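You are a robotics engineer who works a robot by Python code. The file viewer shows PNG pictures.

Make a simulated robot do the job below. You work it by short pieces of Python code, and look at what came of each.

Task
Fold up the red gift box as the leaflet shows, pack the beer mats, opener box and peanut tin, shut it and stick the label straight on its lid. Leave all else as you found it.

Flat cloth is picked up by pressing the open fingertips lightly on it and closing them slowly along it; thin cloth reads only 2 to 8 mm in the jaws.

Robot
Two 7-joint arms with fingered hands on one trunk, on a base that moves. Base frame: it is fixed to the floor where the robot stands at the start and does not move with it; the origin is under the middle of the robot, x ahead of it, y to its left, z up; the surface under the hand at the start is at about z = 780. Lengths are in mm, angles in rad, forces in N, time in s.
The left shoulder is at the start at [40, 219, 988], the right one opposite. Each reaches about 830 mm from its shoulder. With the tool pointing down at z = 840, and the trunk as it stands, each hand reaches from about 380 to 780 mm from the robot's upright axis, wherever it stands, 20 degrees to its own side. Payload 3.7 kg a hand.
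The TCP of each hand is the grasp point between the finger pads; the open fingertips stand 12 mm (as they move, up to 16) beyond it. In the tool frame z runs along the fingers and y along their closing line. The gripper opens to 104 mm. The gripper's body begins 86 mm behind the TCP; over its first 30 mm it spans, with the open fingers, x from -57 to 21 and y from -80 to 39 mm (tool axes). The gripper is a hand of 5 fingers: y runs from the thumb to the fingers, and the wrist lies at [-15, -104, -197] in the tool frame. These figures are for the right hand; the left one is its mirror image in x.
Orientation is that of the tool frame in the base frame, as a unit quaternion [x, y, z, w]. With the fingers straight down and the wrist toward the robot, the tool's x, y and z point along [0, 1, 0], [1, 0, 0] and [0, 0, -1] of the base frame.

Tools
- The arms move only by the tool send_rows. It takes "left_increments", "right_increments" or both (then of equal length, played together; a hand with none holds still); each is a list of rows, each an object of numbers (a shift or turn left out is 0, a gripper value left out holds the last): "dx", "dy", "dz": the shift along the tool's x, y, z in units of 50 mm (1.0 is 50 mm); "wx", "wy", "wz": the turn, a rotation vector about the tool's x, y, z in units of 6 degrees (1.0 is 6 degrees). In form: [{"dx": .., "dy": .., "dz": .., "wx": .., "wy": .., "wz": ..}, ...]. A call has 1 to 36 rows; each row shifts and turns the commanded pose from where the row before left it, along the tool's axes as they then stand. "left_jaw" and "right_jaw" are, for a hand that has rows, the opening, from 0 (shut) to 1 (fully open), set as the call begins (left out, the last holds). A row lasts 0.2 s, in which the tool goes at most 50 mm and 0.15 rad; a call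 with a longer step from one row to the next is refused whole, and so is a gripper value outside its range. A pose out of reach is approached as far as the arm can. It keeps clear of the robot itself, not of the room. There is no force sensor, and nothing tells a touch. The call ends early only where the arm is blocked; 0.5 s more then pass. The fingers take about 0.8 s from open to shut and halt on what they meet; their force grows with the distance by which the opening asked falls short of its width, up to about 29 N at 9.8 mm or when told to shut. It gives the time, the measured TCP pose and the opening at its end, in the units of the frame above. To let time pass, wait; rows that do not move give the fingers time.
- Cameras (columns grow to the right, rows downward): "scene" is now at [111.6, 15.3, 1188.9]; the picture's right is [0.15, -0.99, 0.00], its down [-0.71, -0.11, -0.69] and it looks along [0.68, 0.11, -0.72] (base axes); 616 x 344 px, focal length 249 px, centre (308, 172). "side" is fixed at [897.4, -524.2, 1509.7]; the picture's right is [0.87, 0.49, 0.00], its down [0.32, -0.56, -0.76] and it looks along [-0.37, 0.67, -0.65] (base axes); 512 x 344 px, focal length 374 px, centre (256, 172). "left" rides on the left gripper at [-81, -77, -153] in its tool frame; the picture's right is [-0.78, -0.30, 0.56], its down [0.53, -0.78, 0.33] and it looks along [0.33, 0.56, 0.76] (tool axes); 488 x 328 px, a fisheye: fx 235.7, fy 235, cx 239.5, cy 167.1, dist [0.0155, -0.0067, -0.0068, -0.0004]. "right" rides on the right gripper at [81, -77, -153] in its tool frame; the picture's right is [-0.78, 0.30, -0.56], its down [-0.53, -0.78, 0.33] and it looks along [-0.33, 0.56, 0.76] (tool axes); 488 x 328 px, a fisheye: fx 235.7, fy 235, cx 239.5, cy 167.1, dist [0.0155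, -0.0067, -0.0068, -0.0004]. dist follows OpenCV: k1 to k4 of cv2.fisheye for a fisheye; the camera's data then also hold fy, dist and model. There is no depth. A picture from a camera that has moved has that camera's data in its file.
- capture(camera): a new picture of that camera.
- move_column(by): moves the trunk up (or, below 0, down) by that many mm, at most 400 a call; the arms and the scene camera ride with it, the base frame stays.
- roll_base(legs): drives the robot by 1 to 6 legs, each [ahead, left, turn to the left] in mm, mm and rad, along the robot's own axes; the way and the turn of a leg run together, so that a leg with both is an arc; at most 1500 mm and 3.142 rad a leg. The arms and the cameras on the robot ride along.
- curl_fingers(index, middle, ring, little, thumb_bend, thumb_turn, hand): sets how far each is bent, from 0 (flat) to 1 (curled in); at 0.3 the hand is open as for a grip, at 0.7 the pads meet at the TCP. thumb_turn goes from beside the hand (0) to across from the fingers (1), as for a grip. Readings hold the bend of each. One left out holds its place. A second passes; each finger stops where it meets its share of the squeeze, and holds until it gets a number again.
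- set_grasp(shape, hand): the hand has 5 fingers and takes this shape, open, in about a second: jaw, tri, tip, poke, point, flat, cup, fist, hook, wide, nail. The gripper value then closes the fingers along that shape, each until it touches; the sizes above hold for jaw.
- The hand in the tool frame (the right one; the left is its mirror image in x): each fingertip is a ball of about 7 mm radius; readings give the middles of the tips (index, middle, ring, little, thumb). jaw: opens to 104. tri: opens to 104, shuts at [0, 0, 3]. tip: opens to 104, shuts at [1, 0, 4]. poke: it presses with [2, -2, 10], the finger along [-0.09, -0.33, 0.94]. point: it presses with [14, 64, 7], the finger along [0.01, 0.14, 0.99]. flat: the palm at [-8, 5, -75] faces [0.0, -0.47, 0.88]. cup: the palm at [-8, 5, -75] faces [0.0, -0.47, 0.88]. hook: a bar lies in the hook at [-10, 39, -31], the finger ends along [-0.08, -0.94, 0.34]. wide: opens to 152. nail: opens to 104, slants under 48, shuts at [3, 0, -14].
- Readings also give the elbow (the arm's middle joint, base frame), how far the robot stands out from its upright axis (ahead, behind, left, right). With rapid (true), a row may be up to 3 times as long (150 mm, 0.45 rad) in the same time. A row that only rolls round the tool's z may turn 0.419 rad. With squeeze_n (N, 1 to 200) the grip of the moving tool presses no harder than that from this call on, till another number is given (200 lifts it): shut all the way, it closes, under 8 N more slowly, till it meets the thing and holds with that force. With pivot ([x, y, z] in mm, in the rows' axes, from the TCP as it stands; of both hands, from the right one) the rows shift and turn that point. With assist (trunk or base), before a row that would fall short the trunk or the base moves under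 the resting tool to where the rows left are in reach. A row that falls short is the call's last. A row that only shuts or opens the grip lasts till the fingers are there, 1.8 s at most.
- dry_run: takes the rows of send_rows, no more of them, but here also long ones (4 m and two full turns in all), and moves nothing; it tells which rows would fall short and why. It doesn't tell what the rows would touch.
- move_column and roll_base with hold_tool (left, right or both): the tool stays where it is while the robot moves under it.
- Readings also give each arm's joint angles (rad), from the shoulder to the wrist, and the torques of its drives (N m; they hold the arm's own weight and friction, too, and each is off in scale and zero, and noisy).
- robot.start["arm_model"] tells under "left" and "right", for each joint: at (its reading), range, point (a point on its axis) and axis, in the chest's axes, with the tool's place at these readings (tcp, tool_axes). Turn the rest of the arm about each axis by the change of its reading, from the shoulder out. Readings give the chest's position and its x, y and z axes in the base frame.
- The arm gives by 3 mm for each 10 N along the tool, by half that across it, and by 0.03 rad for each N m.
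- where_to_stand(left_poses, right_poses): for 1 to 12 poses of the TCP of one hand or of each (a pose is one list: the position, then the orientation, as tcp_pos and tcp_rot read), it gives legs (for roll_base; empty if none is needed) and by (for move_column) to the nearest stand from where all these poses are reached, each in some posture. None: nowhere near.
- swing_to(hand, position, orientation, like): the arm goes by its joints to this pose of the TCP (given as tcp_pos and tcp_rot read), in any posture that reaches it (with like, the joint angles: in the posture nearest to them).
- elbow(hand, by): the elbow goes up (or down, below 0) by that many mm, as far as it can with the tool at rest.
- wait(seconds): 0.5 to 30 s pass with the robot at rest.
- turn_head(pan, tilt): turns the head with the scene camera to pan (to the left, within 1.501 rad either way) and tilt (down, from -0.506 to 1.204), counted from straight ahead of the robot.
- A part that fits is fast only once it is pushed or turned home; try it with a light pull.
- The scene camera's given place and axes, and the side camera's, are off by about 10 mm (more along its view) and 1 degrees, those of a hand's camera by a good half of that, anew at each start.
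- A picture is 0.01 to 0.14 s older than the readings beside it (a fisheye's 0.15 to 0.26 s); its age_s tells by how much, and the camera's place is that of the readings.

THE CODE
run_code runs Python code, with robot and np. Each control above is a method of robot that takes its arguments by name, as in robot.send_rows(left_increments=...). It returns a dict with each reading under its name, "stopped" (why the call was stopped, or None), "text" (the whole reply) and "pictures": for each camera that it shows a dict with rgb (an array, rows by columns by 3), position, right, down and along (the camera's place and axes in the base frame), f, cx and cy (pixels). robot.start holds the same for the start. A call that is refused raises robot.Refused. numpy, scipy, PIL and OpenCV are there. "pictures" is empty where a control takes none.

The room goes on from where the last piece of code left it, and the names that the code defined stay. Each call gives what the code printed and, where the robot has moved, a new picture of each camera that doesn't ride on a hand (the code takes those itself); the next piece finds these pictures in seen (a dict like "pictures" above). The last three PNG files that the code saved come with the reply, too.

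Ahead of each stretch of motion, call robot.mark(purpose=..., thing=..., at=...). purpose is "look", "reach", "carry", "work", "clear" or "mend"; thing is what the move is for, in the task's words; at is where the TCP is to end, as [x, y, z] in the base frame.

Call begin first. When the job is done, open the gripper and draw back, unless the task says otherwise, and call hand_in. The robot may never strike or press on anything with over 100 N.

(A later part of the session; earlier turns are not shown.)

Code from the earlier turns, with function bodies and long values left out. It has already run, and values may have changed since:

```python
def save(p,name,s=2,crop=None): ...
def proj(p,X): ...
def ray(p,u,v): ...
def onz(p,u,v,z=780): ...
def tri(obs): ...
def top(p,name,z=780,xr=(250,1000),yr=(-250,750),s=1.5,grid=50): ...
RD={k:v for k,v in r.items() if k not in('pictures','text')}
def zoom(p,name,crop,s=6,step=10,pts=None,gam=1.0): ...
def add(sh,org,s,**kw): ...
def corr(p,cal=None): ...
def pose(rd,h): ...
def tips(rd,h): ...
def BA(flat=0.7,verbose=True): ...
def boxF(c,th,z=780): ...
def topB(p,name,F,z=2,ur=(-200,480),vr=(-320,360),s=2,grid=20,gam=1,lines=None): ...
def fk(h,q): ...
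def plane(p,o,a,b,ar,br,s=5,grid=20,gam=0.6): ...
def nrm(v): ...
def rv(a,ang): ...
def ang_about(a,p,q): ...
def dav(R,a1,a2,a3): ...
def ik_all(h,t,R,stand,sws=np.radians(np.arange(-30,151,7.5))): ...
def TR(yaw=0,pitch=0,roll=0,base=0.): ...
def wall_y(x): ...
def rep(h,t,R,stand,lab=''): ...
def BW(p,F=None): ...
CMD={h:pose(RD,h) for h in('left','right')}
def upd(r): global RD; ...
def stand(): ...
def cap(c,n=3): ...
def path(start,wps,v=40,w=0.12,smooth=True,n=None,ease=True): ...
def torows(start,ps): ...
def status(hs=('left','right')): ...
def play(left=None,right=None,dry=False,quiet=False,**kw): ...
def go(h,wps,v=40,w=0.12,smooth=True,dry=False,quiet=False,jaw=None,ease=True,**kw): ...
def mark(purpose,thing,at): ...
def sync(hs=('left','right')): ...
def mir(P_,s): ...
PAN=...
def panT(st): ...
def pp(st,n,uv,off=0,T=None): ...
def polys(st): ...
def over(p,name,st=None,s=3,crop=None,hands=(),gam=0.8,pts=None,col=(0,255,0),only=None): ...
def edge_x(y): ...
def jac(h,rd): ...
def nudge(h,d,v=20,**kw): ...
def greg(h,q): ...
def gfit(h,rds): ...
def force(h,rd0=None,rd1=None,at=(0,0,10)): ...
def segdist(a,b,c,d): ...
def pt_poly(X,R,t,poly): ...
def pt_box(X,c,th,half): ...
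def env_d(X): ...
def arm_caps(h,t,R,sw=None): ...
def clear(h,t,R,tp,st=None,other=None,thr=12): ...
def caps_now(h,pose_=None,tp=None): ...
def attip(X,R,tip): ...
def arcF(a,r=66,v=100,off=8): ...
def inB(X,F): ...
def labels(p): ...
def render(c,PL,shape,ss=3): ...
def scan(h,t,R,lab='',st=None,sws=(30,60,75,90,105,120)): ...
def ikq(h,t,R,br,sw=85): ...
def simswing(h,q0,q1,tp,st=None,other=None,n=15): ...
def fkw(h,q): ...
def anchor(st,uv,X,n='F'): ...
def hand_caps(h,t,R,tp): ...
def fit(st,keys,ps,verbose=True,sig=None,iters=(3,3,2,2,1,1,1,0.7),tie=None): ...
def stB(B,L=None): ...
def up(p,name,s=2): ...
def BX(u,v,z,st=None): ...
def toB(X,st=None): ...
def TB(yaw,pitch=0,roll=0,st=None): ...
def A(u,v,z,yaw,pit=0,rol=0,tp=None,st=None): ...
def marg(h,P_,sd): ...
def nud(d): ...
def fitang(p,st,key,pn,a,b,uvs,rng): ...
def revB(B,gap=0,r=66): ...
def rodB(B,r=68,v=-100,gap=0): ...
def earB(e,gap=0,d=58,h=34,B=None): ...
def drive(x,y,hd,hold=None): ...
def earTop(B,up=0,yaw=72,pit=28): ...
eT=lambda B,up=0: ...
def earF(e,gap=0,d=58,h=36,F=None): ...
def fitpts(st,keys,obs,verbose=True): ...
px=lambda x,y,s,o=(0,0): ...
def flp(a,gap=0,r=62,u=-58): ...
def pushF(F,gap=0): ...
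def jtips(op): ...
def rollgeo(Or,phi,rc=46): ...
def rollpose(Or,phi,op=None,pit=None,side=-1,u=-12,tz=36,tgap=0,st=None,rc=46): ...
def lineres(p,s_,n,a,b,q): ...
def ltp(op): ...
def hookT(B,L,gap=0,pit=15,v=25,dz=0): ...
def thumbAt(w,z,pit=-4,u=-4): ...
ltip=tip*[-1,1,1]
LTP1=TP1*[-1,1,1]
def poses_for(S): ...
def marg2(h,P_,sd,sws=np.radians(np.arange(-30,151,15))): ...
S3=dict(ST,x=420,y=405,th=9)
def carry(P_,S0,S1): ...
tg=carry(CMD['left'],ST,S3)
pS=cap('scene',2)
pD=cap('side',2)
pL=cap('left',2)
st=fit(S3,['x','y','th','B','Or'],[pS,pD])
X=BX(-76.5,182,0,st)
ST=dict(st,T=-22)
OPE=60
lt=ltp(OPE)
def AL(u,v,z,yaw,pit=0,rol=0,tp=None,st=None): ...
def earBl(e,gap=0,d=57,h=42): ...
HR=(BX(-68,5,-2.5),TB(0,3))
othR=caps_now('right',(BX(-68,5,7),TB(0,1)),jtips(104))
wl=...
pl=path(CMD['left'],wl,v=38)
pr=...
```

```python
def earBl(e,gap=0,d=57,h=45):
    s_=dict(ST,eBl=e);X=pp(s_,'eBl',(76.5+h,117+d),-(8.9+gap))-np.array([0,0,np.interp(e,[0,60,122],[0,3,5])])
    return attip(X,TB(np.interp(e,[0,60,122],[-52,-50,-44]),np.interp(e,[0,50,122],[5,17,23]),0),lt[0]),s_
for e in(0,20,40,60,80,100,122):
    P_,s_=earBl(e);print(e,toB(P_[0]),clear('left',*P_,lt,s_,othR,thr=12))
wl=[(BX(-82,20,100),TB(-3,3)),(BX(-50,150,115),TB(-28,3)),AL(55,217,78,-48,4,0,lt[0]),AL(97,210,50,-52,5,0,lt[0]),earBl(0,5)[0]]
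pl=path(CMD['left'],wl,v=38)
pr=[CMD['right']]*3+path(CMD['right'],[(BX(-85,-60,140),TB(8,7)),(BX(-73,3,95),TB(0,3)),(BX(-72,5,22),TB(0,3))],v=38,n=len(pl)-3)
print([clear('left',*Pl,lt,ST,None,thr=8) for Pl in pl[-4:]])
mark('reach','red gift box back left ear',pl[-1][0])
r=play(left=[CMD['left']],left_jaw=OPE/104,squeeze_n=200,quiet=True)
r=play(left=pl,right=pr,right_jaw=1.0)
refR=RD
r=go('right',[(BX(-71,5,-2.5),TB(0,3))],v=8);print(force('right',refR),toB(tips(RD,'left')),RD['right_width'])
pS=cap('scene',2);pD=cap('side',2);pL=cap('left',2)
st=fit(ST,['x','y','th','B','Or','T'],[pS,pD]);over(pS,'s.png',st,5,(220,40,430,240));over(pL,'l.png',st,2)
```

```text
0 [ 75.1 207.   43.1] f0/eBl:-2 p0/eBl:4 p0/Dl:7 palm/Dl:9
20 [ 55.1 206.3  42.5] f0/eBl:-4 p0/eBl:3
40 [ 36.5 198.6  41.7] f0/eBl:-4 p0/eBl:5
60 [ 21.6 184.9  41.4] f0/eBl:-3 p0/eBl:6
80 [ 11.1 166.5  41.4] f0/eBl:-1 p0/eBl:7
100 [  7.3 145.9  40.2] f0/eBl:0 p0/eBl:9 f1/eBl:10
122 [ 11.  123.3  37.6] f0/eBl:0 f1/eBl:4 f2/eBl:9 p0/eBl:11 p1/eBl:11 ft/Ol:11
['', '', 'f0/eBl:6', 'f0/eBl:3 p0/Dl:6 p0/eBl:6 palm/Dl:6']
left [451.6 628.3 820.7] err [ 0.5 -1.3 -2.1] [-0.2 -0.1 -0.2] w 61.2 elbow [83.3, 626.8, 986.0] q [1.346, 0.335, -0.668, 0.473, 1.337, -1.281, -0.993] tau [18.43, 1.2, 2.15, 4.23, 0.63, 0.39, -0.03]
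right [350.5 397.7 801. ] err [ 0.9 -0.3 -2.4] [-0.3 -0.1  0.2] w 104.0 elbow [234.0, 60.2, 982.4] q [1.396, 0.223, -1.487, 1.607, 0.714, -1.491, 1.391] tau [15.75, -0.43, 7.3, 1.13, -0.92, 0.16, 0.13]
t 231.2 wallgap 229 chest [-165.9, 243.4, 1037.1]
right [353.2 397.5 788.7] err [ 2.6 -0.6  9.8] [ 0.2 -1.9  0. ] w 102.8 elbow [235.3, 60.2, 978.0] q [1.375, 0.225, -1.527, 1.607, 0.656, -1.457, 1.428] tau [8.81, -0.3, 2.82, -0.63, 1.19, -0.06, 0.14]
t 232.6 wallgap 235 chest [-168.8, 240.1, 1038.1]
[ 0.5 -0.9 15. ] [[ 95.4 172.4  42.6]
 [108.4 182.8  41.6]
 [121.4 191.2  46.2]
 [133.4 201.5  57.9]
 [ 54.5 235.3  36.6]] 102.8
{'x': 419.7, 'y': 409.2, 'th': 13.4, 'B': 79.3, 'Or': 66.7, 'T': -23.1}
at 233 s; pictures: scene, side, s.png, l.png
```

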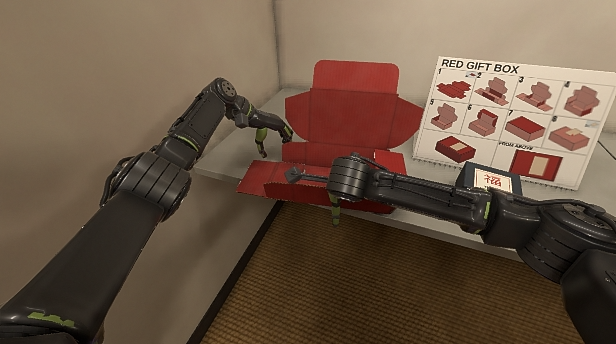

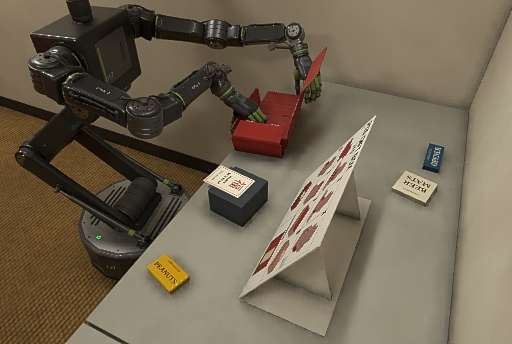

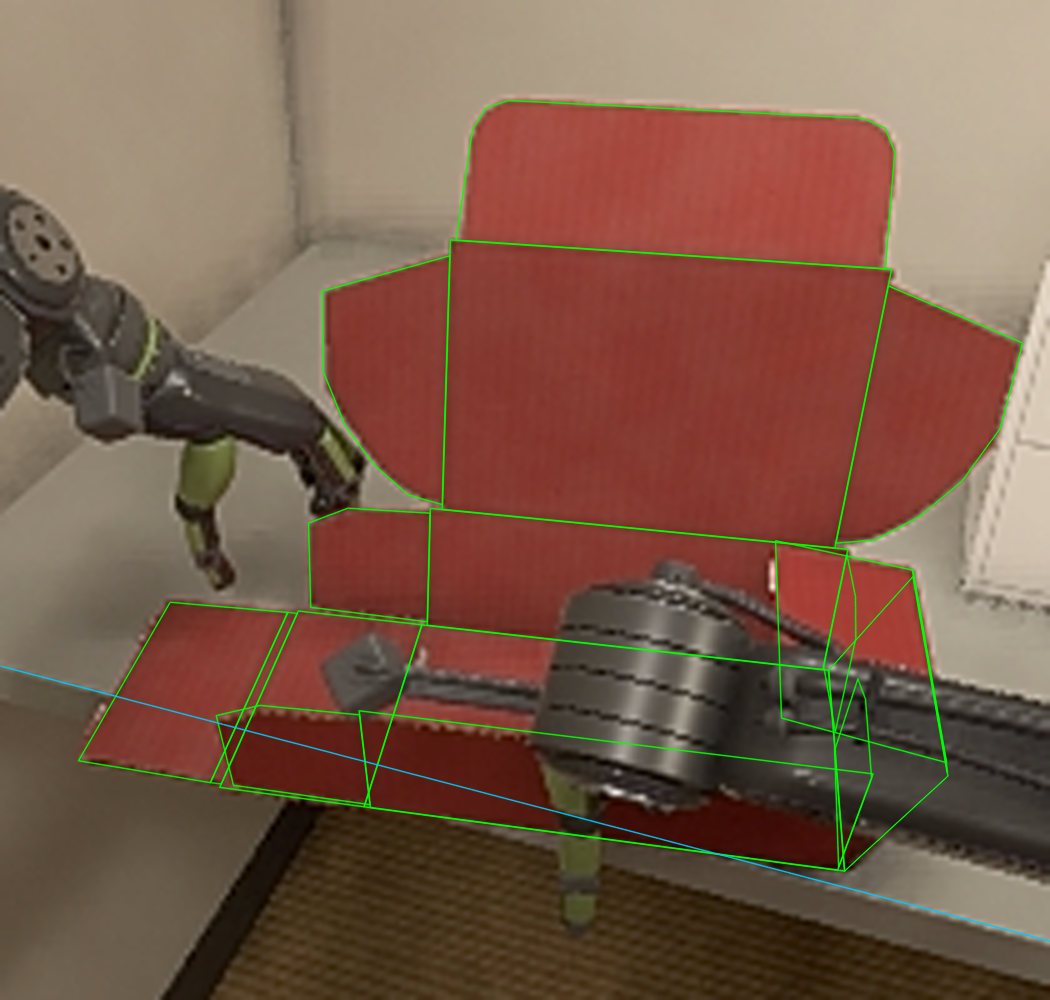

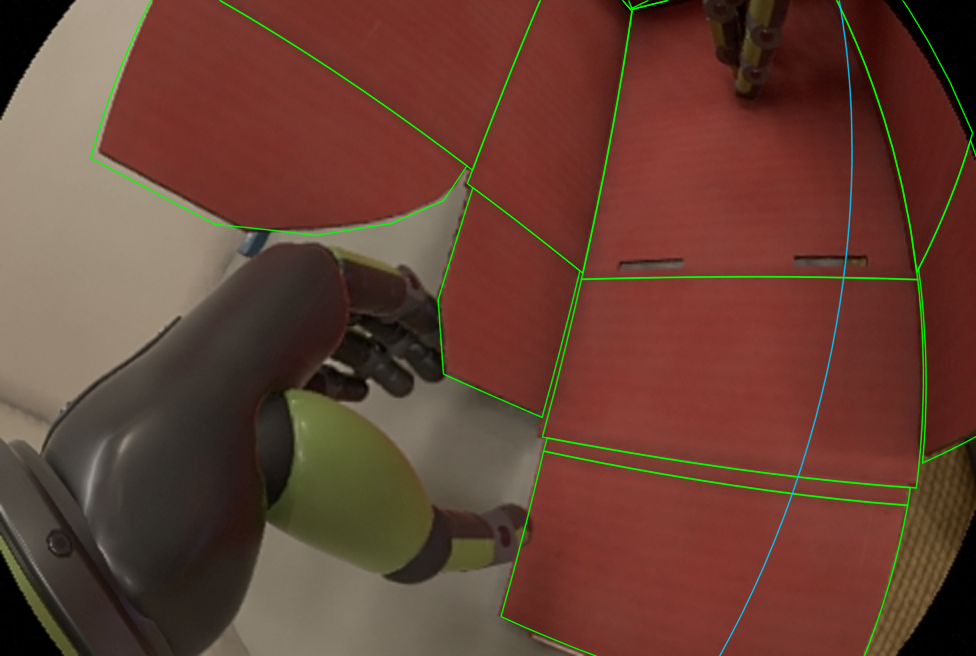

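```python
ST=dict(st)
CMD['left']=(CMD['left'][0]+[0.5,-1,-2],CMD['left'][1]);CMD['right']=CMD['right']
wps=[earBl(e)[0] for e in(5,20,35,50,65,80,95,110,122)]
mark('work','red gift box back left ear',wps[-1][0])
r=go('left',wps,v=18,w=0.08)
q1=cap('left',1);print(toB(tips(RD,'left'))[[0,4]])
r=go('left',[earBl(105)[0],earBl(90)[0],earBl(72,8)[0]],v=20)
pS=cap('scene',2);pD=cap('side',2);pR=cap('right',2);pL=cap('left',2)
st=fit(dict(ST,eBl=80,B=74),['x','y','th','B','L'],[pS,pD])
a=over(q1,None,dict(st,eBl=122),2,(100,0,400,260));b=over(pL,None,st,2,(100,0,400,260));save(np.hstack([a,b]),'l.png',1)
over(pR,'r.png',st,2)
```

```text
left [402.7 533.2 819.5] err [0.6 1.2 0.7] [-0.2 -0.  -0. ] w 60.5 elbow [-12.3, 673.1, 868.4] q [0.834, 0.571, -0.574, 1.449, 1.236, -0.946, -0.405] tau [14.6, 2.64, 4.36, 4.46, 0.25, 0.95, -0.01]
t 235.7 wallgap 177 chest [-170.5, 240.8, 1040.0]
[[ 33.4  95.7  49.8]
 [-12.1 148.4  21.1]]
left [394.1 592.3 823.6] err [-0.3  1.9  1.6] [-0.2 -0.1  0.1] w 60.5 elbow [-11.7, 686.6, 890.2] q [0.918, 0.614, -0.543, 1.274, 1.414, -1.1, -0.649] tau [14.54, 3.95, 4.19, 4.01, 0.42, 0.73, 0.02]
t 237.9 wallgap 164 chest [-169.8, 241.3, 1038.1]
{'x': 421.3, 'y': 409.6, 'th': 12.9, 'B': 76.7, 'L': 2.7}
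at 238 s; pictures: scene, side, l.png, r.png
```

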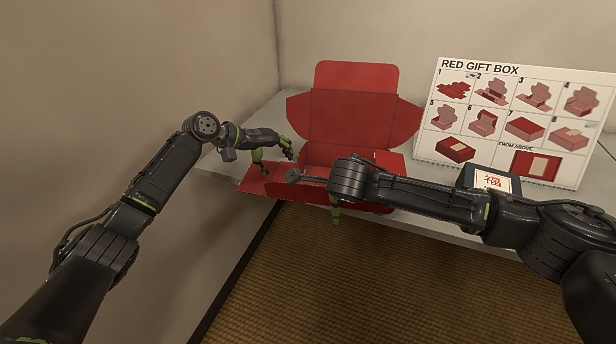

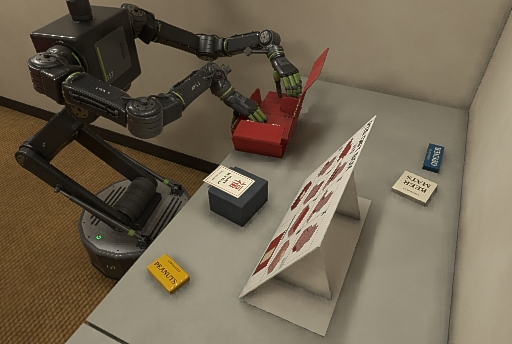

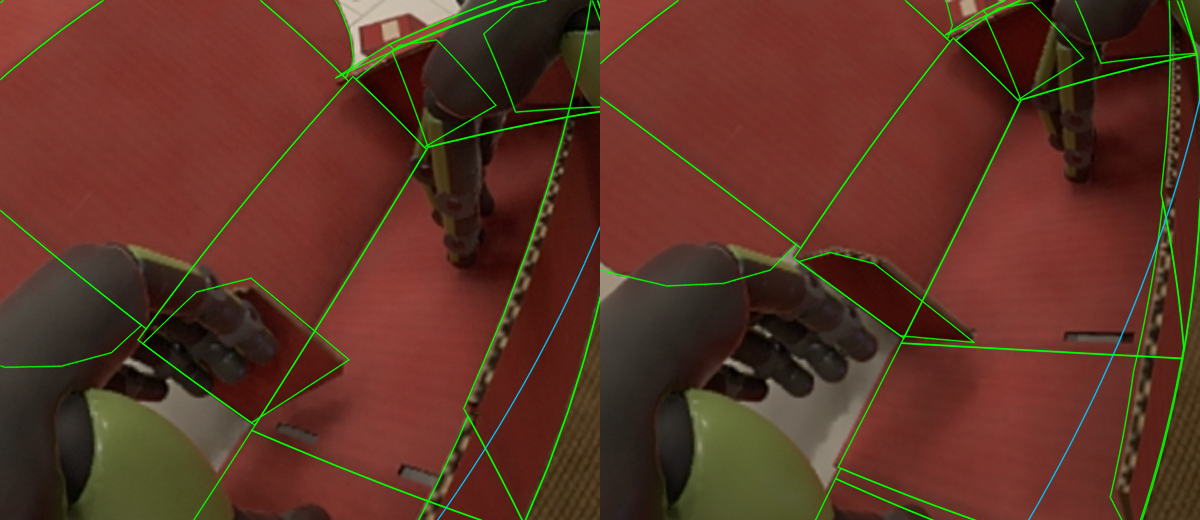

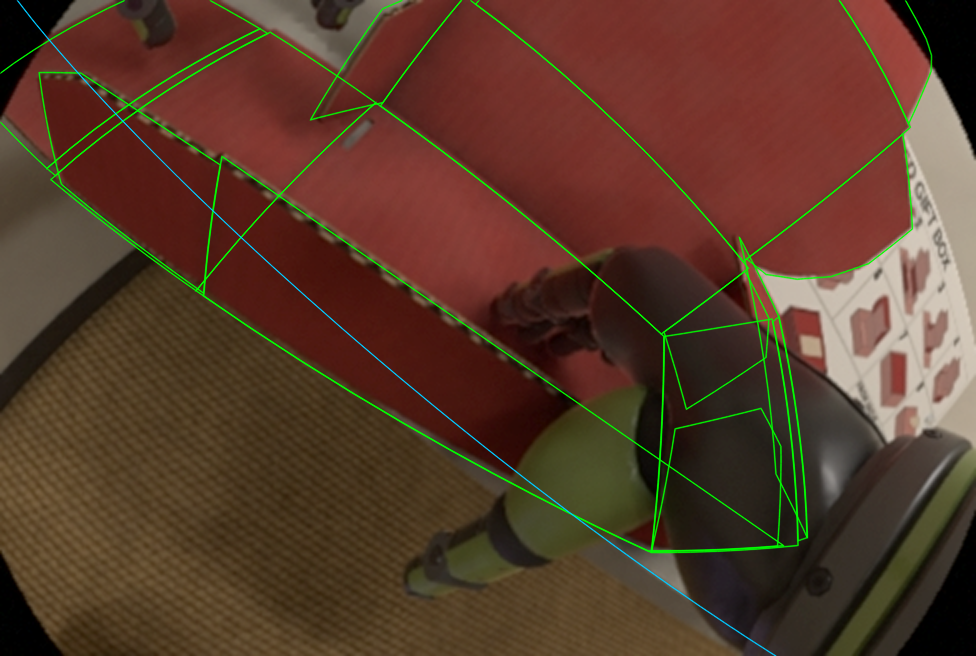

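```python
ST=dict(st,eBl=82,F=82)
othR=caps_now('right',pose(RD,'right'))
def earFl(e,gap=0,d=58,h=36):
    s_=dict(ST,eFl=e);X=pp(s_,'eFl',(-76.5-h,117+d),-(8.3+gap))-np.array([0,0,np.interp(e,[0,50,90,122],[0,2,7,10])])
    return attip(X,TB(np.interp(e,[0,122],[-62,-86]),3,0),ltip),s_
Wm=AL(-62,214,56,-60,5)
pl=path(CMD['left'],[Wm],v=35)
pl2=path(Wm,[AL(-97,208,42,-62,3),earFl(0,5)[0]],v=12)
for t,R in pl: print(toB(t),clear('left',t,R,lt,ST,othR,thr=25))
for t,R in pl2: print(toB(t+R@ltip),clear('left',t,R,LTP1,ST,othR,thr=25))
for e in(0,30,60,90,122): print(e,clear('left',*earFl(e)[0],LTP1,earFl(e)[1],othR,thr=18))
rr=play(left=pl+pl2+[earFl(e)[0] for e in range(10,123,14)],dry=True)
if 'every row' in rr['text']:
    mark('reach','red gift box front left ear',pl2[-1][0]);r=play(left=pl)
    r=upd(robot.curl_fingers(index=0,middle=0.9,ring=0.9,little=0.9,thumb_turn=0.9,thumb_bend=1.0,hand='left'))
    r=play(left=pl2);print(RD['left_fingertips'],toB(tips(RD,'left'))[0])
    pL=cap('left',2);over(pL,'l.png',ST,2)
```

```text
[  3.  194.1  39.6] ft/Il:17 ft/table:17 ft/Sl:22
[-19.6 218.1  35.9] ft/Il:15 ft/table:20
[-42.2 242.1  32.3] ft/Il:13
[-64.8 266.2  28.7] ft/Il:22 f1/Il:22 f0/Il:23 f1/table:24
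[-87.4 290.2  25. ] f1/Il:17 f0/Il:17 f2/Il:21
[-98.7 302.2  23.2] f1/Il:14 f0/Il:18 f2/Il:18
[-67.9 214.8  54.3] f0/eFl:21
[-80.  215.   50.5] f0/eFl:17
[-92.  212.4  45.8] f0/eFl:16
[-98.  203.3  39.9] f0/eFl:12
[-98.6 192.   36.8] f0/eFl:9
[-96.6 180.5  34.7] f0/eFl:7 p0/eFl:20
[-94.7 175.   33.8] f0/eFl:5 p0/eFl:15
0 f0/eFl:-0 p0/eFl:11
30 f0/eFl:0 p0/eFl:18
60 f0/eFl:0
90 f0/eFl:0
122 f0/eFl:-1
every row is in reach
left fingertips at the last pose, as now bent (base frame): [[362.0, 552.0, 784.0], [378.0, 558.0, 783.0], [393.0, 562.0, 788.0], [408.0, 566.0, 800.0], [346.0, 626.0, 781.0]]
left [257.7 684.5 805.1] err [0.2 2.3 2. ] [-0.1 -0.1 -0.2] w 60.5 elbow [-92.3, 741.7, 912.3] q [0.792, 0.922, -0.475, 1.414, 1.609, -1.408, -0.867] tau [11.83, 6.41, 4.78, 2.67, 0.41, 0.42, -0.04]
t 239.6 wallgap 104 chest [-170.2, 241.8, 1038.1]
left [236.8 639.4 785.3] err [ 0.4 -0.1  0.9] [-0.1 -0.2 -0.3] w 46.2 elbow [-108.8, 742.4, 903.2] q [0.71, 0.96, -0.515, 1.607, 1.59, -1.337, -0.759] tau [11.12, 7.09, 5.73, 2.66, 0.42, 0.49, -0.02]
t 242.7 wallgap 102 chest [-170.3, 243.0, 1037.9]
[[-12.4, 95.3, -25.4], [10.1, -14.2, -39.0], [23.3, -17.0, -44.8], [33.5, -14.7, -37.8], [-15.2, 36.2, -33.9]] [-95.8 176.3  35.5]
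at 243 s; pictures: scene, side, l.png
```

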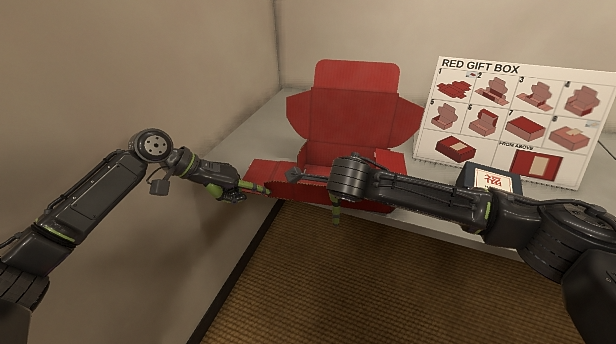

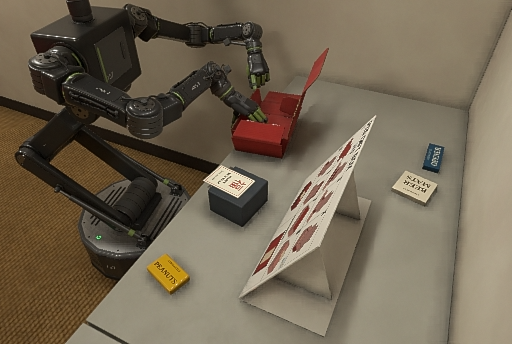

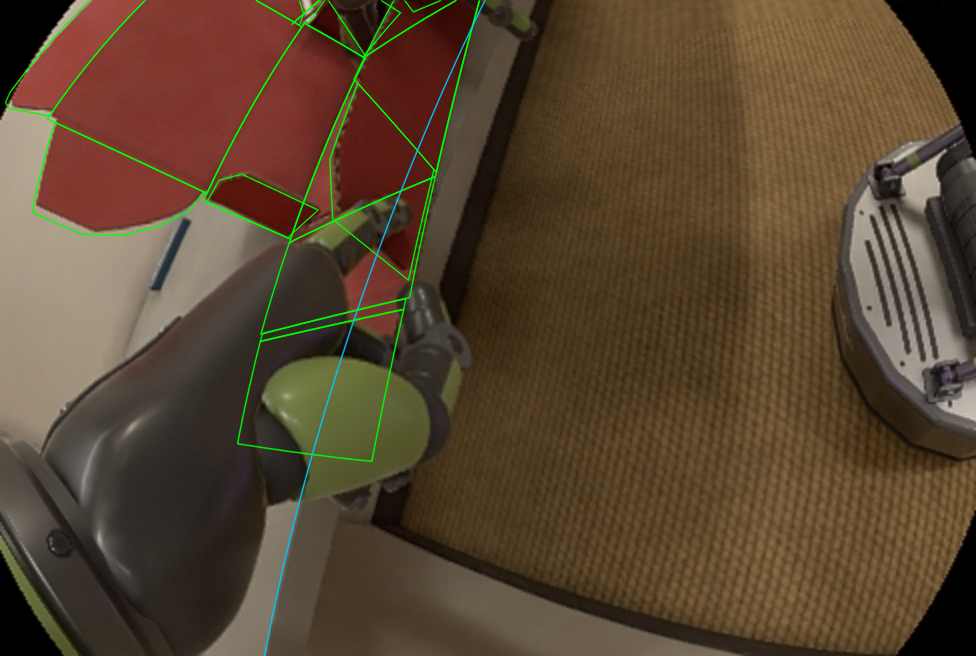

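```python
wps=[earFl(e)[0] for e in(5,20,35,50,65,80,95,110,122)]
mark('work','red gift box front left ear',wps[-1][0])
r=go('left',wps,v=18,w=0.08);print(toB(tips(RD,'left'))[0])
r=go('left',[earFl(105)[0],earFl(90)[0],earFl(72,8)[0]],v=20)
pS=cap('scene',2);pD=cap('side',2);pR=cap('right',2);pL=cap('left',2)
st=fit(dict(ST,eFl=82),['x','y','th','B','L'],[pS,pD])
over(pL,'l.png',st,3,(60,0,360,220));over(pR,'r.png',st,3,(0,0,300,220))
def flpL(a,gap=0,r=62,u=-58):
    s_=dict(ST,Ol=a);X=pp(s_,'Ol',(u,120.3+r),-(9.5+gap))
    return attip(X,TB(np.interp(a,[0,88],[-22,-34]),np.interp(a,[0,88],[33,24]),0),ltip),s_
ST=dict(st)
X=BX(-76.5,182,0);print('overhang',edge_x(X[1])-X[0])
pl=path(CMD['left'],[AL(-62,165,40,-58,12),AL(-100,178,22,-35,25),AL(-100,182,-12,-24,32),flpL(0,10)[0]],v=30)
for t,R in pl: print(toB(t+R@ltip),clear('left',t,R,LTP1,ST,othR,thr=14))
for a in(0,45,88): print(a,clear('left',*flpL(a)[0],LTP1,flpL(a)[1],othR,thr=18))
play(left=pl+[flpL(a)[0] for a in range(0,89,11)],dry=True)
```

```text
left [355.3 589.5 783.4] err [-1.2  0.1 -0.8] [-0.2  0.2  0.1] w 46.5 elbow [50.4, 651.8, 938.3] q [1.164, 0.454, -0.698, 0.808, 1.517, -1.606, -1.319] tau [16.78, 2.05, 3.46, 4.41, 0.79, 0.24, 0.04]
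t 245.2 wallgap 202 chest [-168.9, 243.0, 1037.0]
[-21.   96.4  31.9]
left [324.6 642.1 788.4] err [ 0.2  1.9 -0.3] [-0.  -0.2  0.2] w 46.9 elbow [4.1, 691.4, 923.2] q [1.054, 0.63, -0.621, 1.019, 1.531, -1.56, -1.168] tau [15.54, 3.05, 3.88, 3.14, 0.61, 0.21, 0.01]
t 246.8 wallgap 160 chest [-169.2, 243.1, 1037.0]
{'x': 421.3, 'y': 409.5, 'th': 12.9, 'B': 76.6, 'L': 2.9}
overhang 39.68697377410075
[-36.9 152.8  39.1] 
[-46.9 157.3  40.4] 
[-56.1 161.8  40.5] 
[-64.9 166.2  39.7] 
[-76.8 170.   37.9] 
[-89.  173.2  34.3] 
[-97.9 176.   28.7] upper/wall:-1
[-100.   178.1   20.5] upper/wall:7
[-100.1  178.5    1.5] 
[-98.6 182.2 -13.7] 
[-71.8 182.  -19.1] f0/Ol:8 f0/Sl:13
[-58.  182.3 -19.5] f0/Ol:4 f0/Sl:7 p0/Ol:9 f0/Il:10 p0/Sl:12 p0/Il:12 f0/table:14
0 f0/Ol:-5 f0/Sl:1 f0/Il:6 p0/Ol:8 p0/Sl:11 p0/Il:12 f0/table:14
45 f0/Ol:1 upper/wall:2 f0/Sl:3 f0/Il:6 p0/Ol:10 p0/Il:11 p0/Sl:11
88 f0/Ol:1 f0/eFl:3 f0/Sl:10 f0/Il:14 upper/wall:16
every row is in reach
left fingertips at the last pose, as now bent (base frame): [[336.0, 527.0, 844.0], [243.0, 586.0, 811.0], [244.0, 600.0, 815.0], [247.0, 610.0, 820.0], [279.0, 545.0, 827.0]]
at 247 s; pictures: scene, side, l.png, r.png
```

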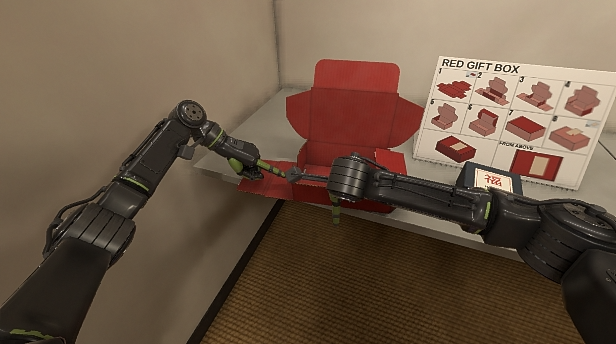

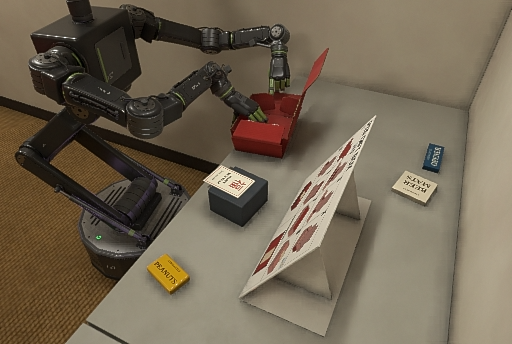

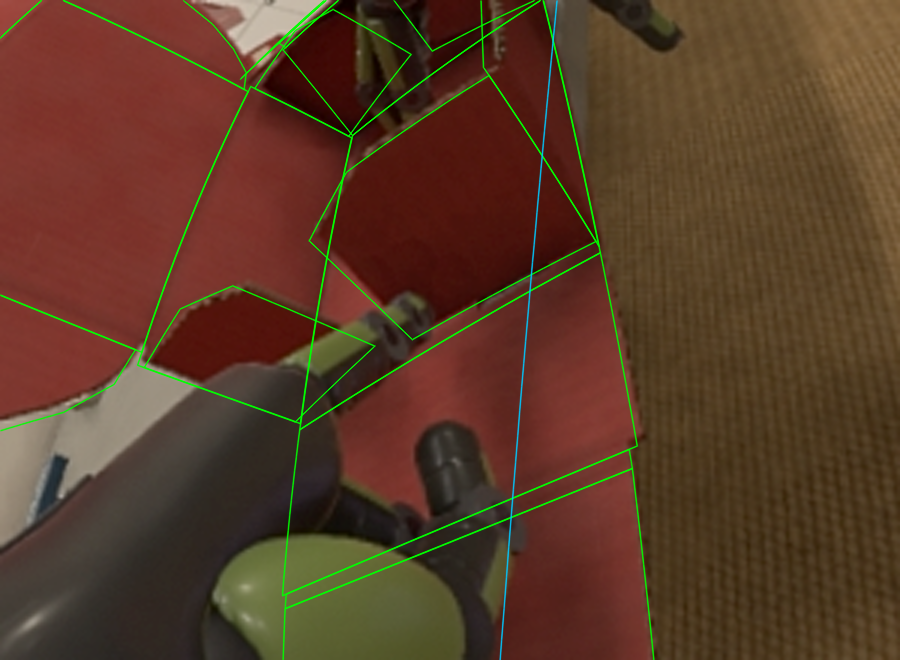

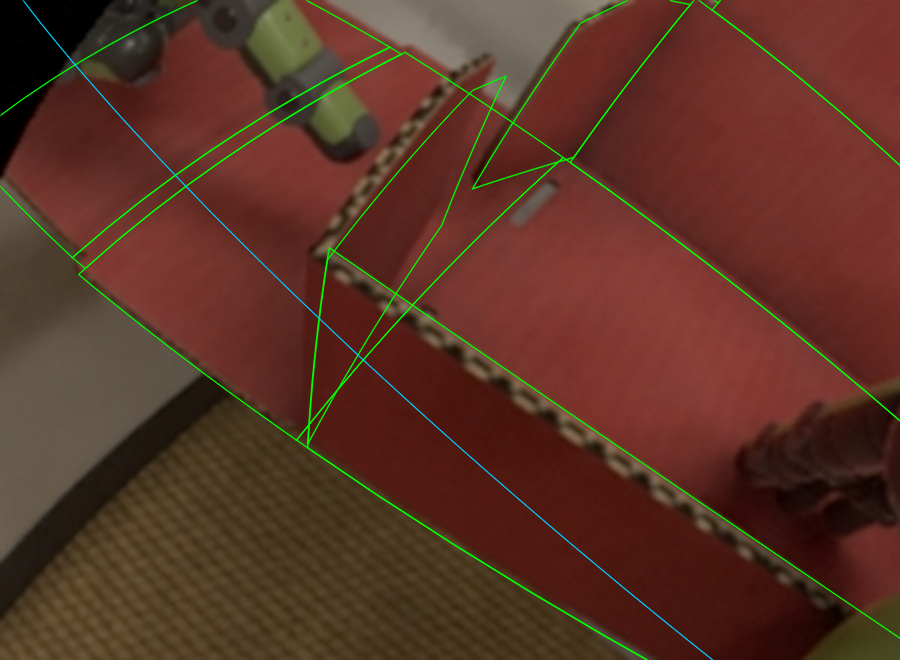

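```python
ST=dict(ST,F=80,eFl=82)
def flpL(a,gap=0,r=62,u=-59):
    s_=dict(ST,Ol=a);X=pp(s_,'Ol',(u,120.3+r),-(9.5+gap))
    return attip(X,TB(np.interp(a,[0,88],[-8,-16]),np.interp(a,[0,88],[33,26]),0),ltip),s_
mark('reach','red gift box left side wall',flpL(0,10)[0][0])
pl=path(CMD['left'],[AL(-62,165,40,-55,13),AL(-102,178,22,-26,27),AL(-100,182,-12,-10,32),flpL(0,10)[0]],v=30)
r=play(left=pl[:2],quiet=True)
r=upd(robot.elbow(hand='left',by=-90));status(['left'])
for t,R in pl[2:]:
    E=arm_caps('left',t,R)[0][1];print(toB(t+R@ltip),round(wall_y(E[0])-E[1]),clear('left',t,R,LTP1,ST,othR,thr=14))
for a in(0,45,88):
    E=arm_caps('left',*flpL(a)[0])[0][1];print(a,round(wall_y(E[0])-E[1]),clear('left',*flpL(a)[0],LTP1,flpL(a)[1],othR,thr=18))
rr=play(left=pl[2:]+[flpL(a)[0] for a in range(0,89,11)],dry=True)
```

```text
left [296.7 636.8 784.2] err [0.2 2.  0.5] [-0.5 -0.1 -0.2] w 46.9 elbow [2.5, 621.7, 833.7] q [0.754, 0.347, 0.134, 1.307, 0.99, -1.848, -1.098] tau [14.35, 4.82, 0.79, 4.92, 0.57, 0.31, -0.05]
t 249.0 wallgap 229 chest [-169.1, 241.4, 1038.5]
[-54.9 161.   40.4] 241 
[-62.7 165.3  39.9] 255 
[-72.7 168.8  38.3] 275 
[-84.1 171.7  35.6] 300 
[-94.4 174.3  31.6] 326 
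[-100.9  176.7   26.1] 346 
[-101.6  178.1   17.6] 316 
[-101.1  178.     1.3] 97 
[-100.1  181.6  -11.6] 76 upper/wall:14
[-73.7 181.9 -18.5] 82 f0/Ol:9
[-59.  182.3 -19.5] 88 f0/Ol:5 f0/Sl:11 p0/Ol:13
0 91 f0/Ol:-4 f0/Sl:6 f0/Il:11 p0/Ol:12 f0/table:15 p0/Sl:16
45 169 f0/Ol:-1 f0/Sl:3 f0/Il:8 p0/Ol:11 p0/Sl:13 p0/Il:14
88 186 f0/Ol:1 f0/eFl:3 f0/Sl:8 f0/Il:11 f0/F:14 p0/F:16 p0/eFl:16
every row is in reach
left fingertips at the last pose, as now bent (base frame): [[334.0, 527.0, 844.0], [230.0, 554.0, 808.0], [226.0, 568.0, 811.0], [226.0, 578.0, 817.0], [275.0, 526.0, 825.0]]
at 249 s; pictures: scene, side
```

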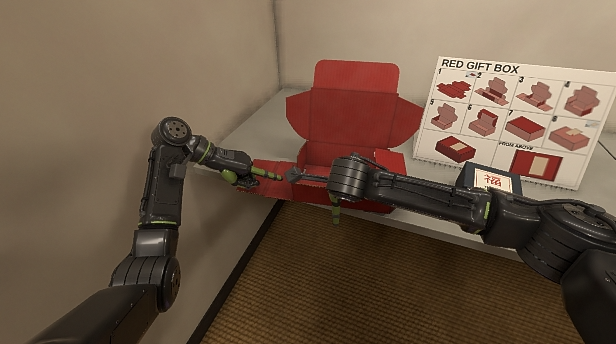

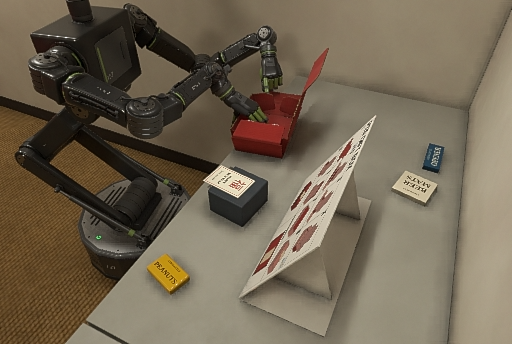

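```python
rest=pl[2:]
for seg in(rest[:6],rest[6:]):
    r=play(left=seg);e=RD['left_elbow']
    if wall_y(e[0])-e[1]<115: break
print(toB(tips(RD,'left'))[0])
pS=cap('scene',2);pR=cap('right',2);over(pS,'s.png',ST,6,(190,130,350,260),hands=('left',))
```

```text
left [213.1 594.5 744. ] err [0.1 0.8 1.2] [-0.1  0.2  0.1] w 46.9 elbow [-170.2, 536.3, 726.8] q [0.028, 0.187, 0.367, 2.091, 0.909, -1.326, -0.656] tau [6.74, 4.26, 0.78, 5.21, 0.58, 0.68, -0.03]
t 250.7 wallgap 304 chest [-170.2, 240.5, 1038.0]
left [253.1 580.2 687.6] err [-1.2 -0.1  0.3] [0.  0.3 0.1] w 46.9 elbow [-208.2, 489.1, 722.6] q [-0.124, 0.089, 0.119, 2.012, 0.438, -0.716, -0.333] tau [5.01, 1.51, 0.54, 6.75, 0.05, 0.88, -0.02]
t 252.0 wallgap 349 chest [-170.7, 241.8, 1038.3]
[-59.9 183.5 -19. ]
at 252 s; pictures: scene, side, s.png
```

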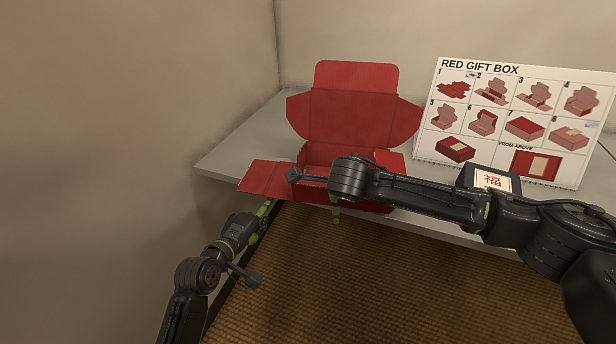

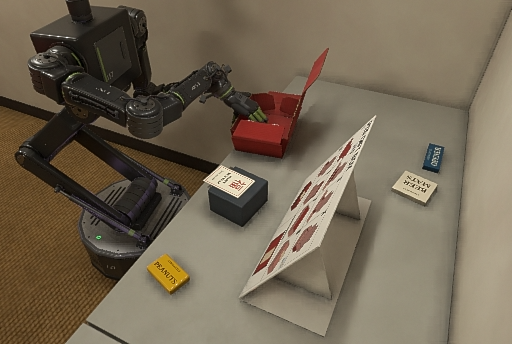

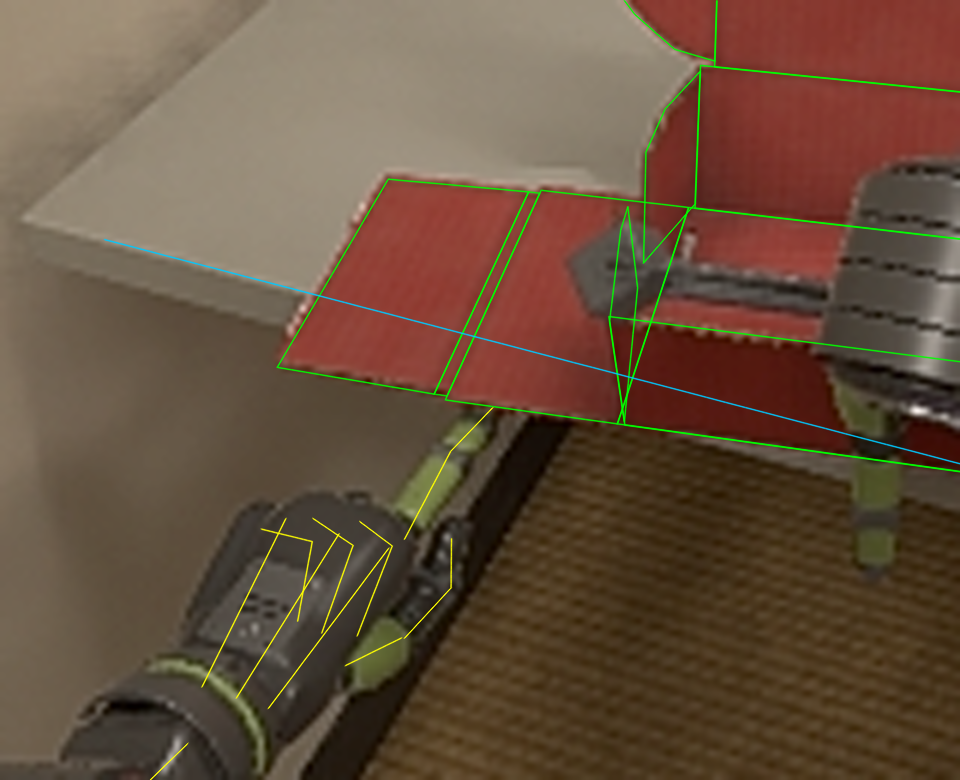

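```python
wps=[flpL(a)[0] for a in(0,12,25,40,55,70,80,87)]
mark('work','red gift box left side wall',wps[-1][0])
r=go('left',wps,v=14,w=0.08);print(toB(tips(RD,'left'))[0])
q1=cap('scene',1)
WW=(BX(-62,170,185),TB(-12,12))
pl=path(CMD['left'],[AL(-64,172,56,-20,26),AL(-108,196,75,-20,24),AL(-95,200,170,-18,18),WW],v=32)
ok=True
for t,R in pl: print(toB(t+R@ltip),clear('left',t,R,LTP1,dict(ST,Ol=52),othR,thr=14))
rr=play(left=pl,dry=True)
if 'every row' in rr['text']:
    mark('reach','red gift box left ears',WW[0]);r=play(left=pl)
    r=upd(robot.set_grasp(shape='wide',hand='left'));print(RD['left_fingertips'],RD['left_width'])
    pS=cap('scene',2);pD=cap('side',2);pL=cap('left',2);pR=cap('right',2)
    st=fit(dict(ST,Ol=52),['x','y','th','B','L','Ol'],[pS,pD]);over(pL,'l.png',st,2);over(pR,'r.png',st,3,(0,0,300,220))
```

```text
left [258.3 543.2 778.9] err [0.  0.8 1.8] [-0.1  0.3  0.1] w 46.6 elbow [-154.0, 560.0, 736.1] q [0.099, 0.271, -0.016, 2.215, 0.419, -1.187, -0.049] tau [7.31, 2.19, 0.59, 5.0, 0.17, 0.97, -0.13]
t 254.3 wallgap 282 chest [-170.7, 242.1, 1037.8]
[-58.3 134.3  63.1]
[-57.6 146.3  58.3] f0/Ol:7 f0/Sl:9 f0/Il:12
[-64. 172.  56.] f0/Sl:-2 f0/Ol:-2 f0/Il:-2
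[-87.8 186.6  61.6] f0/Il:12 f0/Sl:12 f0/Ol:13
[-107.7  196.2   76.3] 
[-104.1  198.5  103.7] 
[-100.9  199.6  131.7] 
[-97.1 200.1 159.5] 
[-87.1 198.  185.1] 
[-65.7 188.2 203. ] 
[-41.3 175.5 214.9] 
[-15.8 161.4 223. ] 
[ 10.3 146.7 227.9] 
[ 23.4 139.1 229.3] 
every row is in reach
left fingertips at the last pose, as now bent (base frame): [[414.0, 544.0, 1016.0], [301.0, 573.0, 1003.0], [296.0, 587.0, 1007.0], [297.0, 597.0, 1012.0], [351.0, 548.0, 1008.0]]
left [322.4 561.9 966.9] err [ 0.1 -0.2  1.3] [ 0.1  0.3 -0.2] w 46.2 elbow [25.0, 665.4, 909.3] q [1.026, 0.499, -0.374, 1.878, 0.705, -1.756, 0.367] tau [13.16, 2.84, 3.67, 2.55, -0.51, 0.87, -0.02]
t 258.2 wallgap 187 chest [-170.2, 241.2, 1037.4]
[[-6.0, 82.6, -14.4], [11.2, 76.6, -10.5], [28.8, 78.0, -13.3], [47.4, 68.8, -28.6], [-1.8, -80.3, -11.6]] 127.3
{'x': 422.2, 'y': 409.1, 'th': 13.1, 'B': 76.6, 'L': 2.5, 'Ol': 52.2}
at 259 s; pictures: scene, side, l.png, r.png
```

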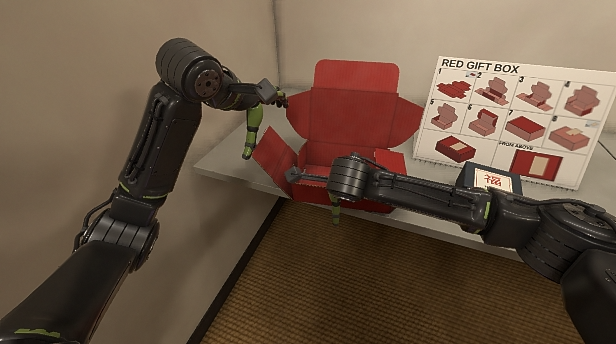

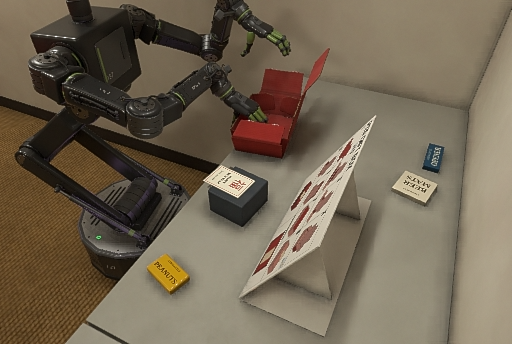

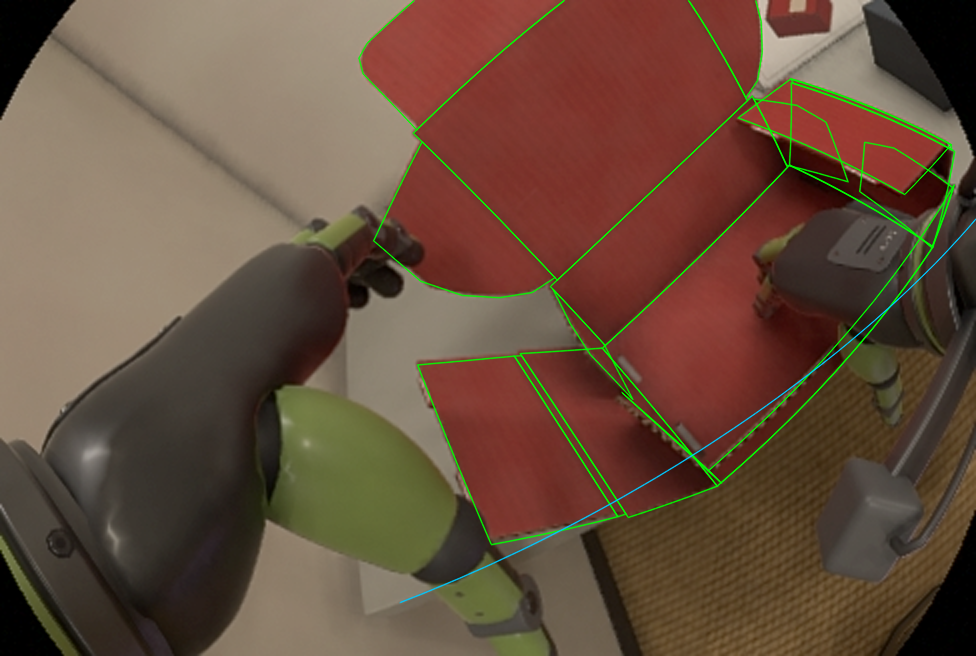

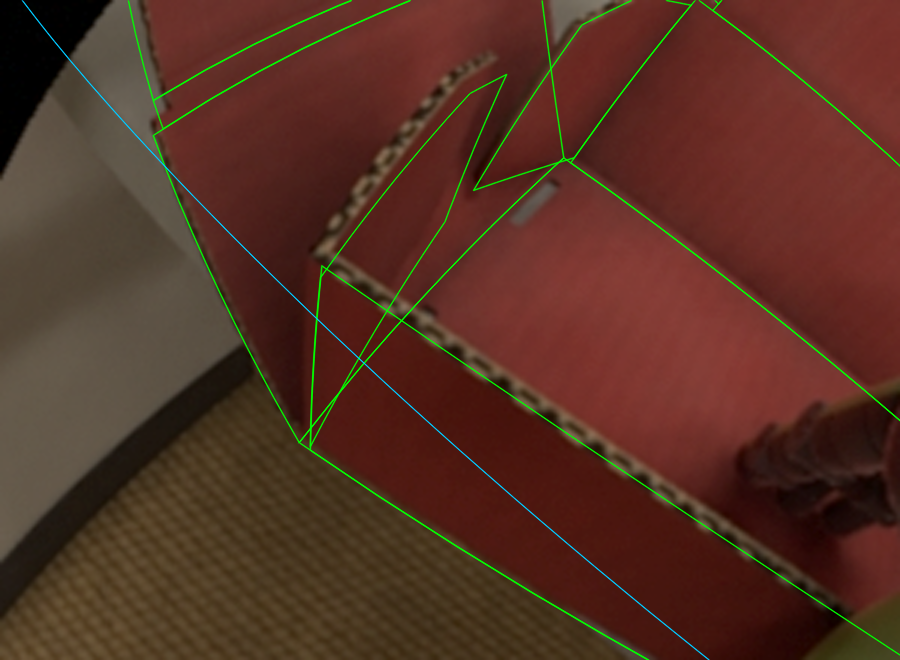

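```python
ST=dict(st,F=81.5)
for k in('eFl','eFr'):
    s=1 if k[-1]=='l' else -1;PAN[k]=PAN[k][:3]+([(-79,117*s),(-80,190*s),(-139,190*s),(-151,166*s),(-152.5,117*s)],)
for k in('eBl','eBr'):
    s=1 if k[-1]=='l' else -1;PAN[k]=PAN[k][:3]+([(79,117*s),(80,190*s),(139,190*s),(151,166*s),(152.5,117*s)],)
over(pR,'r.png',ST,4,(80,0,260,160))
def wtp(op):
    W=np.array([[-6,84,-15],[11,84,-14],[28.8,84,-17],[47,76,-32],[-1,-84,-13.]])
    return ltp(op) if op<=104 else ltp(104)+(W-ltp(104))*(op-104)/48
def holdW(B,F,op=None,up=0,out=0,d=38,tz=57):
    s_=dict(ST,B=B,F=F);f=toB(pp(s_,'eBl',(151.3,117+d)))+[0,0,7.5+up]
    th_=np.array([-76.5-tz/np.tan(np.radians(F))-9-out,0,tz+up]);dd=f-th_
    if op is None: op=np.hypot(dd[0],dd[2])-15
    pit=np.degrees(np.arctan2(dd[2],dd[0]));return attip(BX(*f),TB(5,pit,0),wtp(op)[1]),op,s_
for B,F in((76.6,81.5),(84,86),(91,91)):
    P_,op,s_=holdW(B,F);print(B,round(op),toB(P_[0]),toB(P_[0]+wtp(op)@P_[1].T)[[1,4]].tolist(),clear('left',*P_,wtp(op),s_,None,thr=12));rep('left',*P_,stand())
PW=holdW(76.6,81.5,150,up=14)[0]
OPR=66
def thumbR(Or,r_,pit,op=OPR,gap=0,side=-1,u=-12):
    o=np.radians(Or);w=120.3+r_*np.cos(o)+(9+gap)*np.sin(o);z=r_*np.sin(o)-(9+gap)*np.cos(o)
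    return attip(BX(u,side*w,z),TB(-90*side,pit,0),jtips(op)[4])
PR0=thumbR(66,56,38,gap=5)
pr=path(CMD['right'],[(BX(-74,3,100),TB(3,4)),(BX(-60,-70,150),TB(38,14)),(BX(-22,-135,135),TB(78,32)),PR0],v=36,w=0.135)
pl=[CMD['left']]*5+path(CMD['left'],[(PW[0]+[-6,10,45],PW[1]),PW],v=30,n=len(pr)-5)
for i,(Pr,Pl) in enumerate(zip(pr,pl)): print(toB(Pl[0]),toB(Pr[0]),clear('right',*Pr,jtips(104 if i<3 else OPR),ST,caps_now('left',Pl,wtp(150)),thr=14),'| L',clear('left',*Pl,wtp(150),ST,None,thr=12))
rr=play(left=pl,right=pr+[thumbR(78,52,38),thumbR(90,46,38)]+[rollpose(90,ph)[0] for ph in(105,120,135,150,165,180)],dry=True)
```

```text
76.6 140 [-15.5 105.   63.9] [[57.2, 122.3, 89.0], [-93.2, 97.5, 56.8]] ft/F:-7 f1/eBl:-1 pt/F:7 ft/eFl:10 f0/eBl:11 f2/eBl:11
           l wristloc [457. 131. -21.] d=428  sw -15..142 best 98 m=0.79 q=[ 1.6  0.6 -1.7  1.7  0.8 -1.2  1.4] wallgap 165..441
84 124 [-19.3 105.6  67.9] [[46.9, 122.3, 85.8], [-88.6, 99.1, 57.7]] ft/F:-5 f1/eBl:-1 pt/F:9 ft/eFl:9 f0/eBl:10 f2/eBl:12
           l wristloc [454. 131. -17.] d=425  sw -15..142 best 98 m=0.77 q=[ 1.6  0.6 -1.7  1.7  0.8 -1.2  1.4] wallgap 163..442
91 110 [-22.3 106.1  71.3] [[37.6, 122.3, 81.6], [-83.5, 100.7, 58.7]] ft/F:-2 f1/eBl:-1 ft/eFl:9 f0/eBl:10 pt/F:12
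           l wristloc [452. 132. -12.] d=423  sw -15..142 best 98 m=0.77 q=[ 1.7  0.6 -1.7  1.7  0.8 -1.2  1.4] wallgap 162..442
[-62.3 170.8 185. ] [-72.7   5.5  14.6] pt/F:5 f1/bot:5 f0/bot:6 f1/table:7 f0/table:8 f2/bot:9 f2/table:11 | L 
[-62.3 170.8 185. ] [-73.4   5.1  48.8]  | L 
[-62.3 170.8 185. ] [-73.8   4.   83. ]  | L 
[-62.3 170.8 185. ] [-73.9   0.8 108.1]  | L 
[-62.3 170.8 185. ] [-72.5 -10.3 123.1]  | L 
[-58.7 166.2 181.9] [-69.8 -27.4 135.5]  | L 
[-51.9 157.4 175.2] [-66.2 -46.5 144.7]  | L 
[-45.4 148.9 167.6] [-61.9 -63.9 149.5]  | L 
[-39.4 140.8 159.3] [-57.3 -77.3 149.9]  | L 
[-34.  133.3 150. ] [-51.3 -91.3 149. ]  | L 
[-29.4 126.4 139.9] [ -44.5 -105.3  147.4]  | L 
[-25.8 120.3 128.9] [ -37.3 -118.1  144.9]  | L 
[-23.4 115.2 117.1] [ -30.3 -128.2  141.5]  | L 
[-21.7 111.1 104.8] [ -24.1 -134.1  137. ]  | L 
[-20.5 107.9  92.2] [ -18.6 -134.   122.8]  | L ft/F:11
[-19.9 105.5  79.4] [ -14.  -128.6   89.4] ft/Or:2 ft/Sr:3 ft/Ir:8 | L ft/F:5
[-20.  104.6  72.9] [ -12.  -125.1   72.7] f1/Ir:-1 f0/Ir:-0 f2/Ir:3 ft/Or:5 ft/Sr:13 | L ft/F:3
every row is in reach
left fingertips at the last pose, as now bent (base frame): [[454.0, 526.0, 887.0], [450.0, 542.0, 885.0], [444.0, 558.0, 889.0], [427.0, 571.0, 903.0], [299.0, 479.0, 852.0]]
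right fingertips at the last pose, as now bent (base frame): [[419.0, 347.0, 805.0], [435.0, 351.0, 804.0], [451.0, 355.0, 807.0], [466.0, 360.0, 827.0], [451.0, 235.0, 828.0]]
at 259 s; pictures: scene, side, r.png
```

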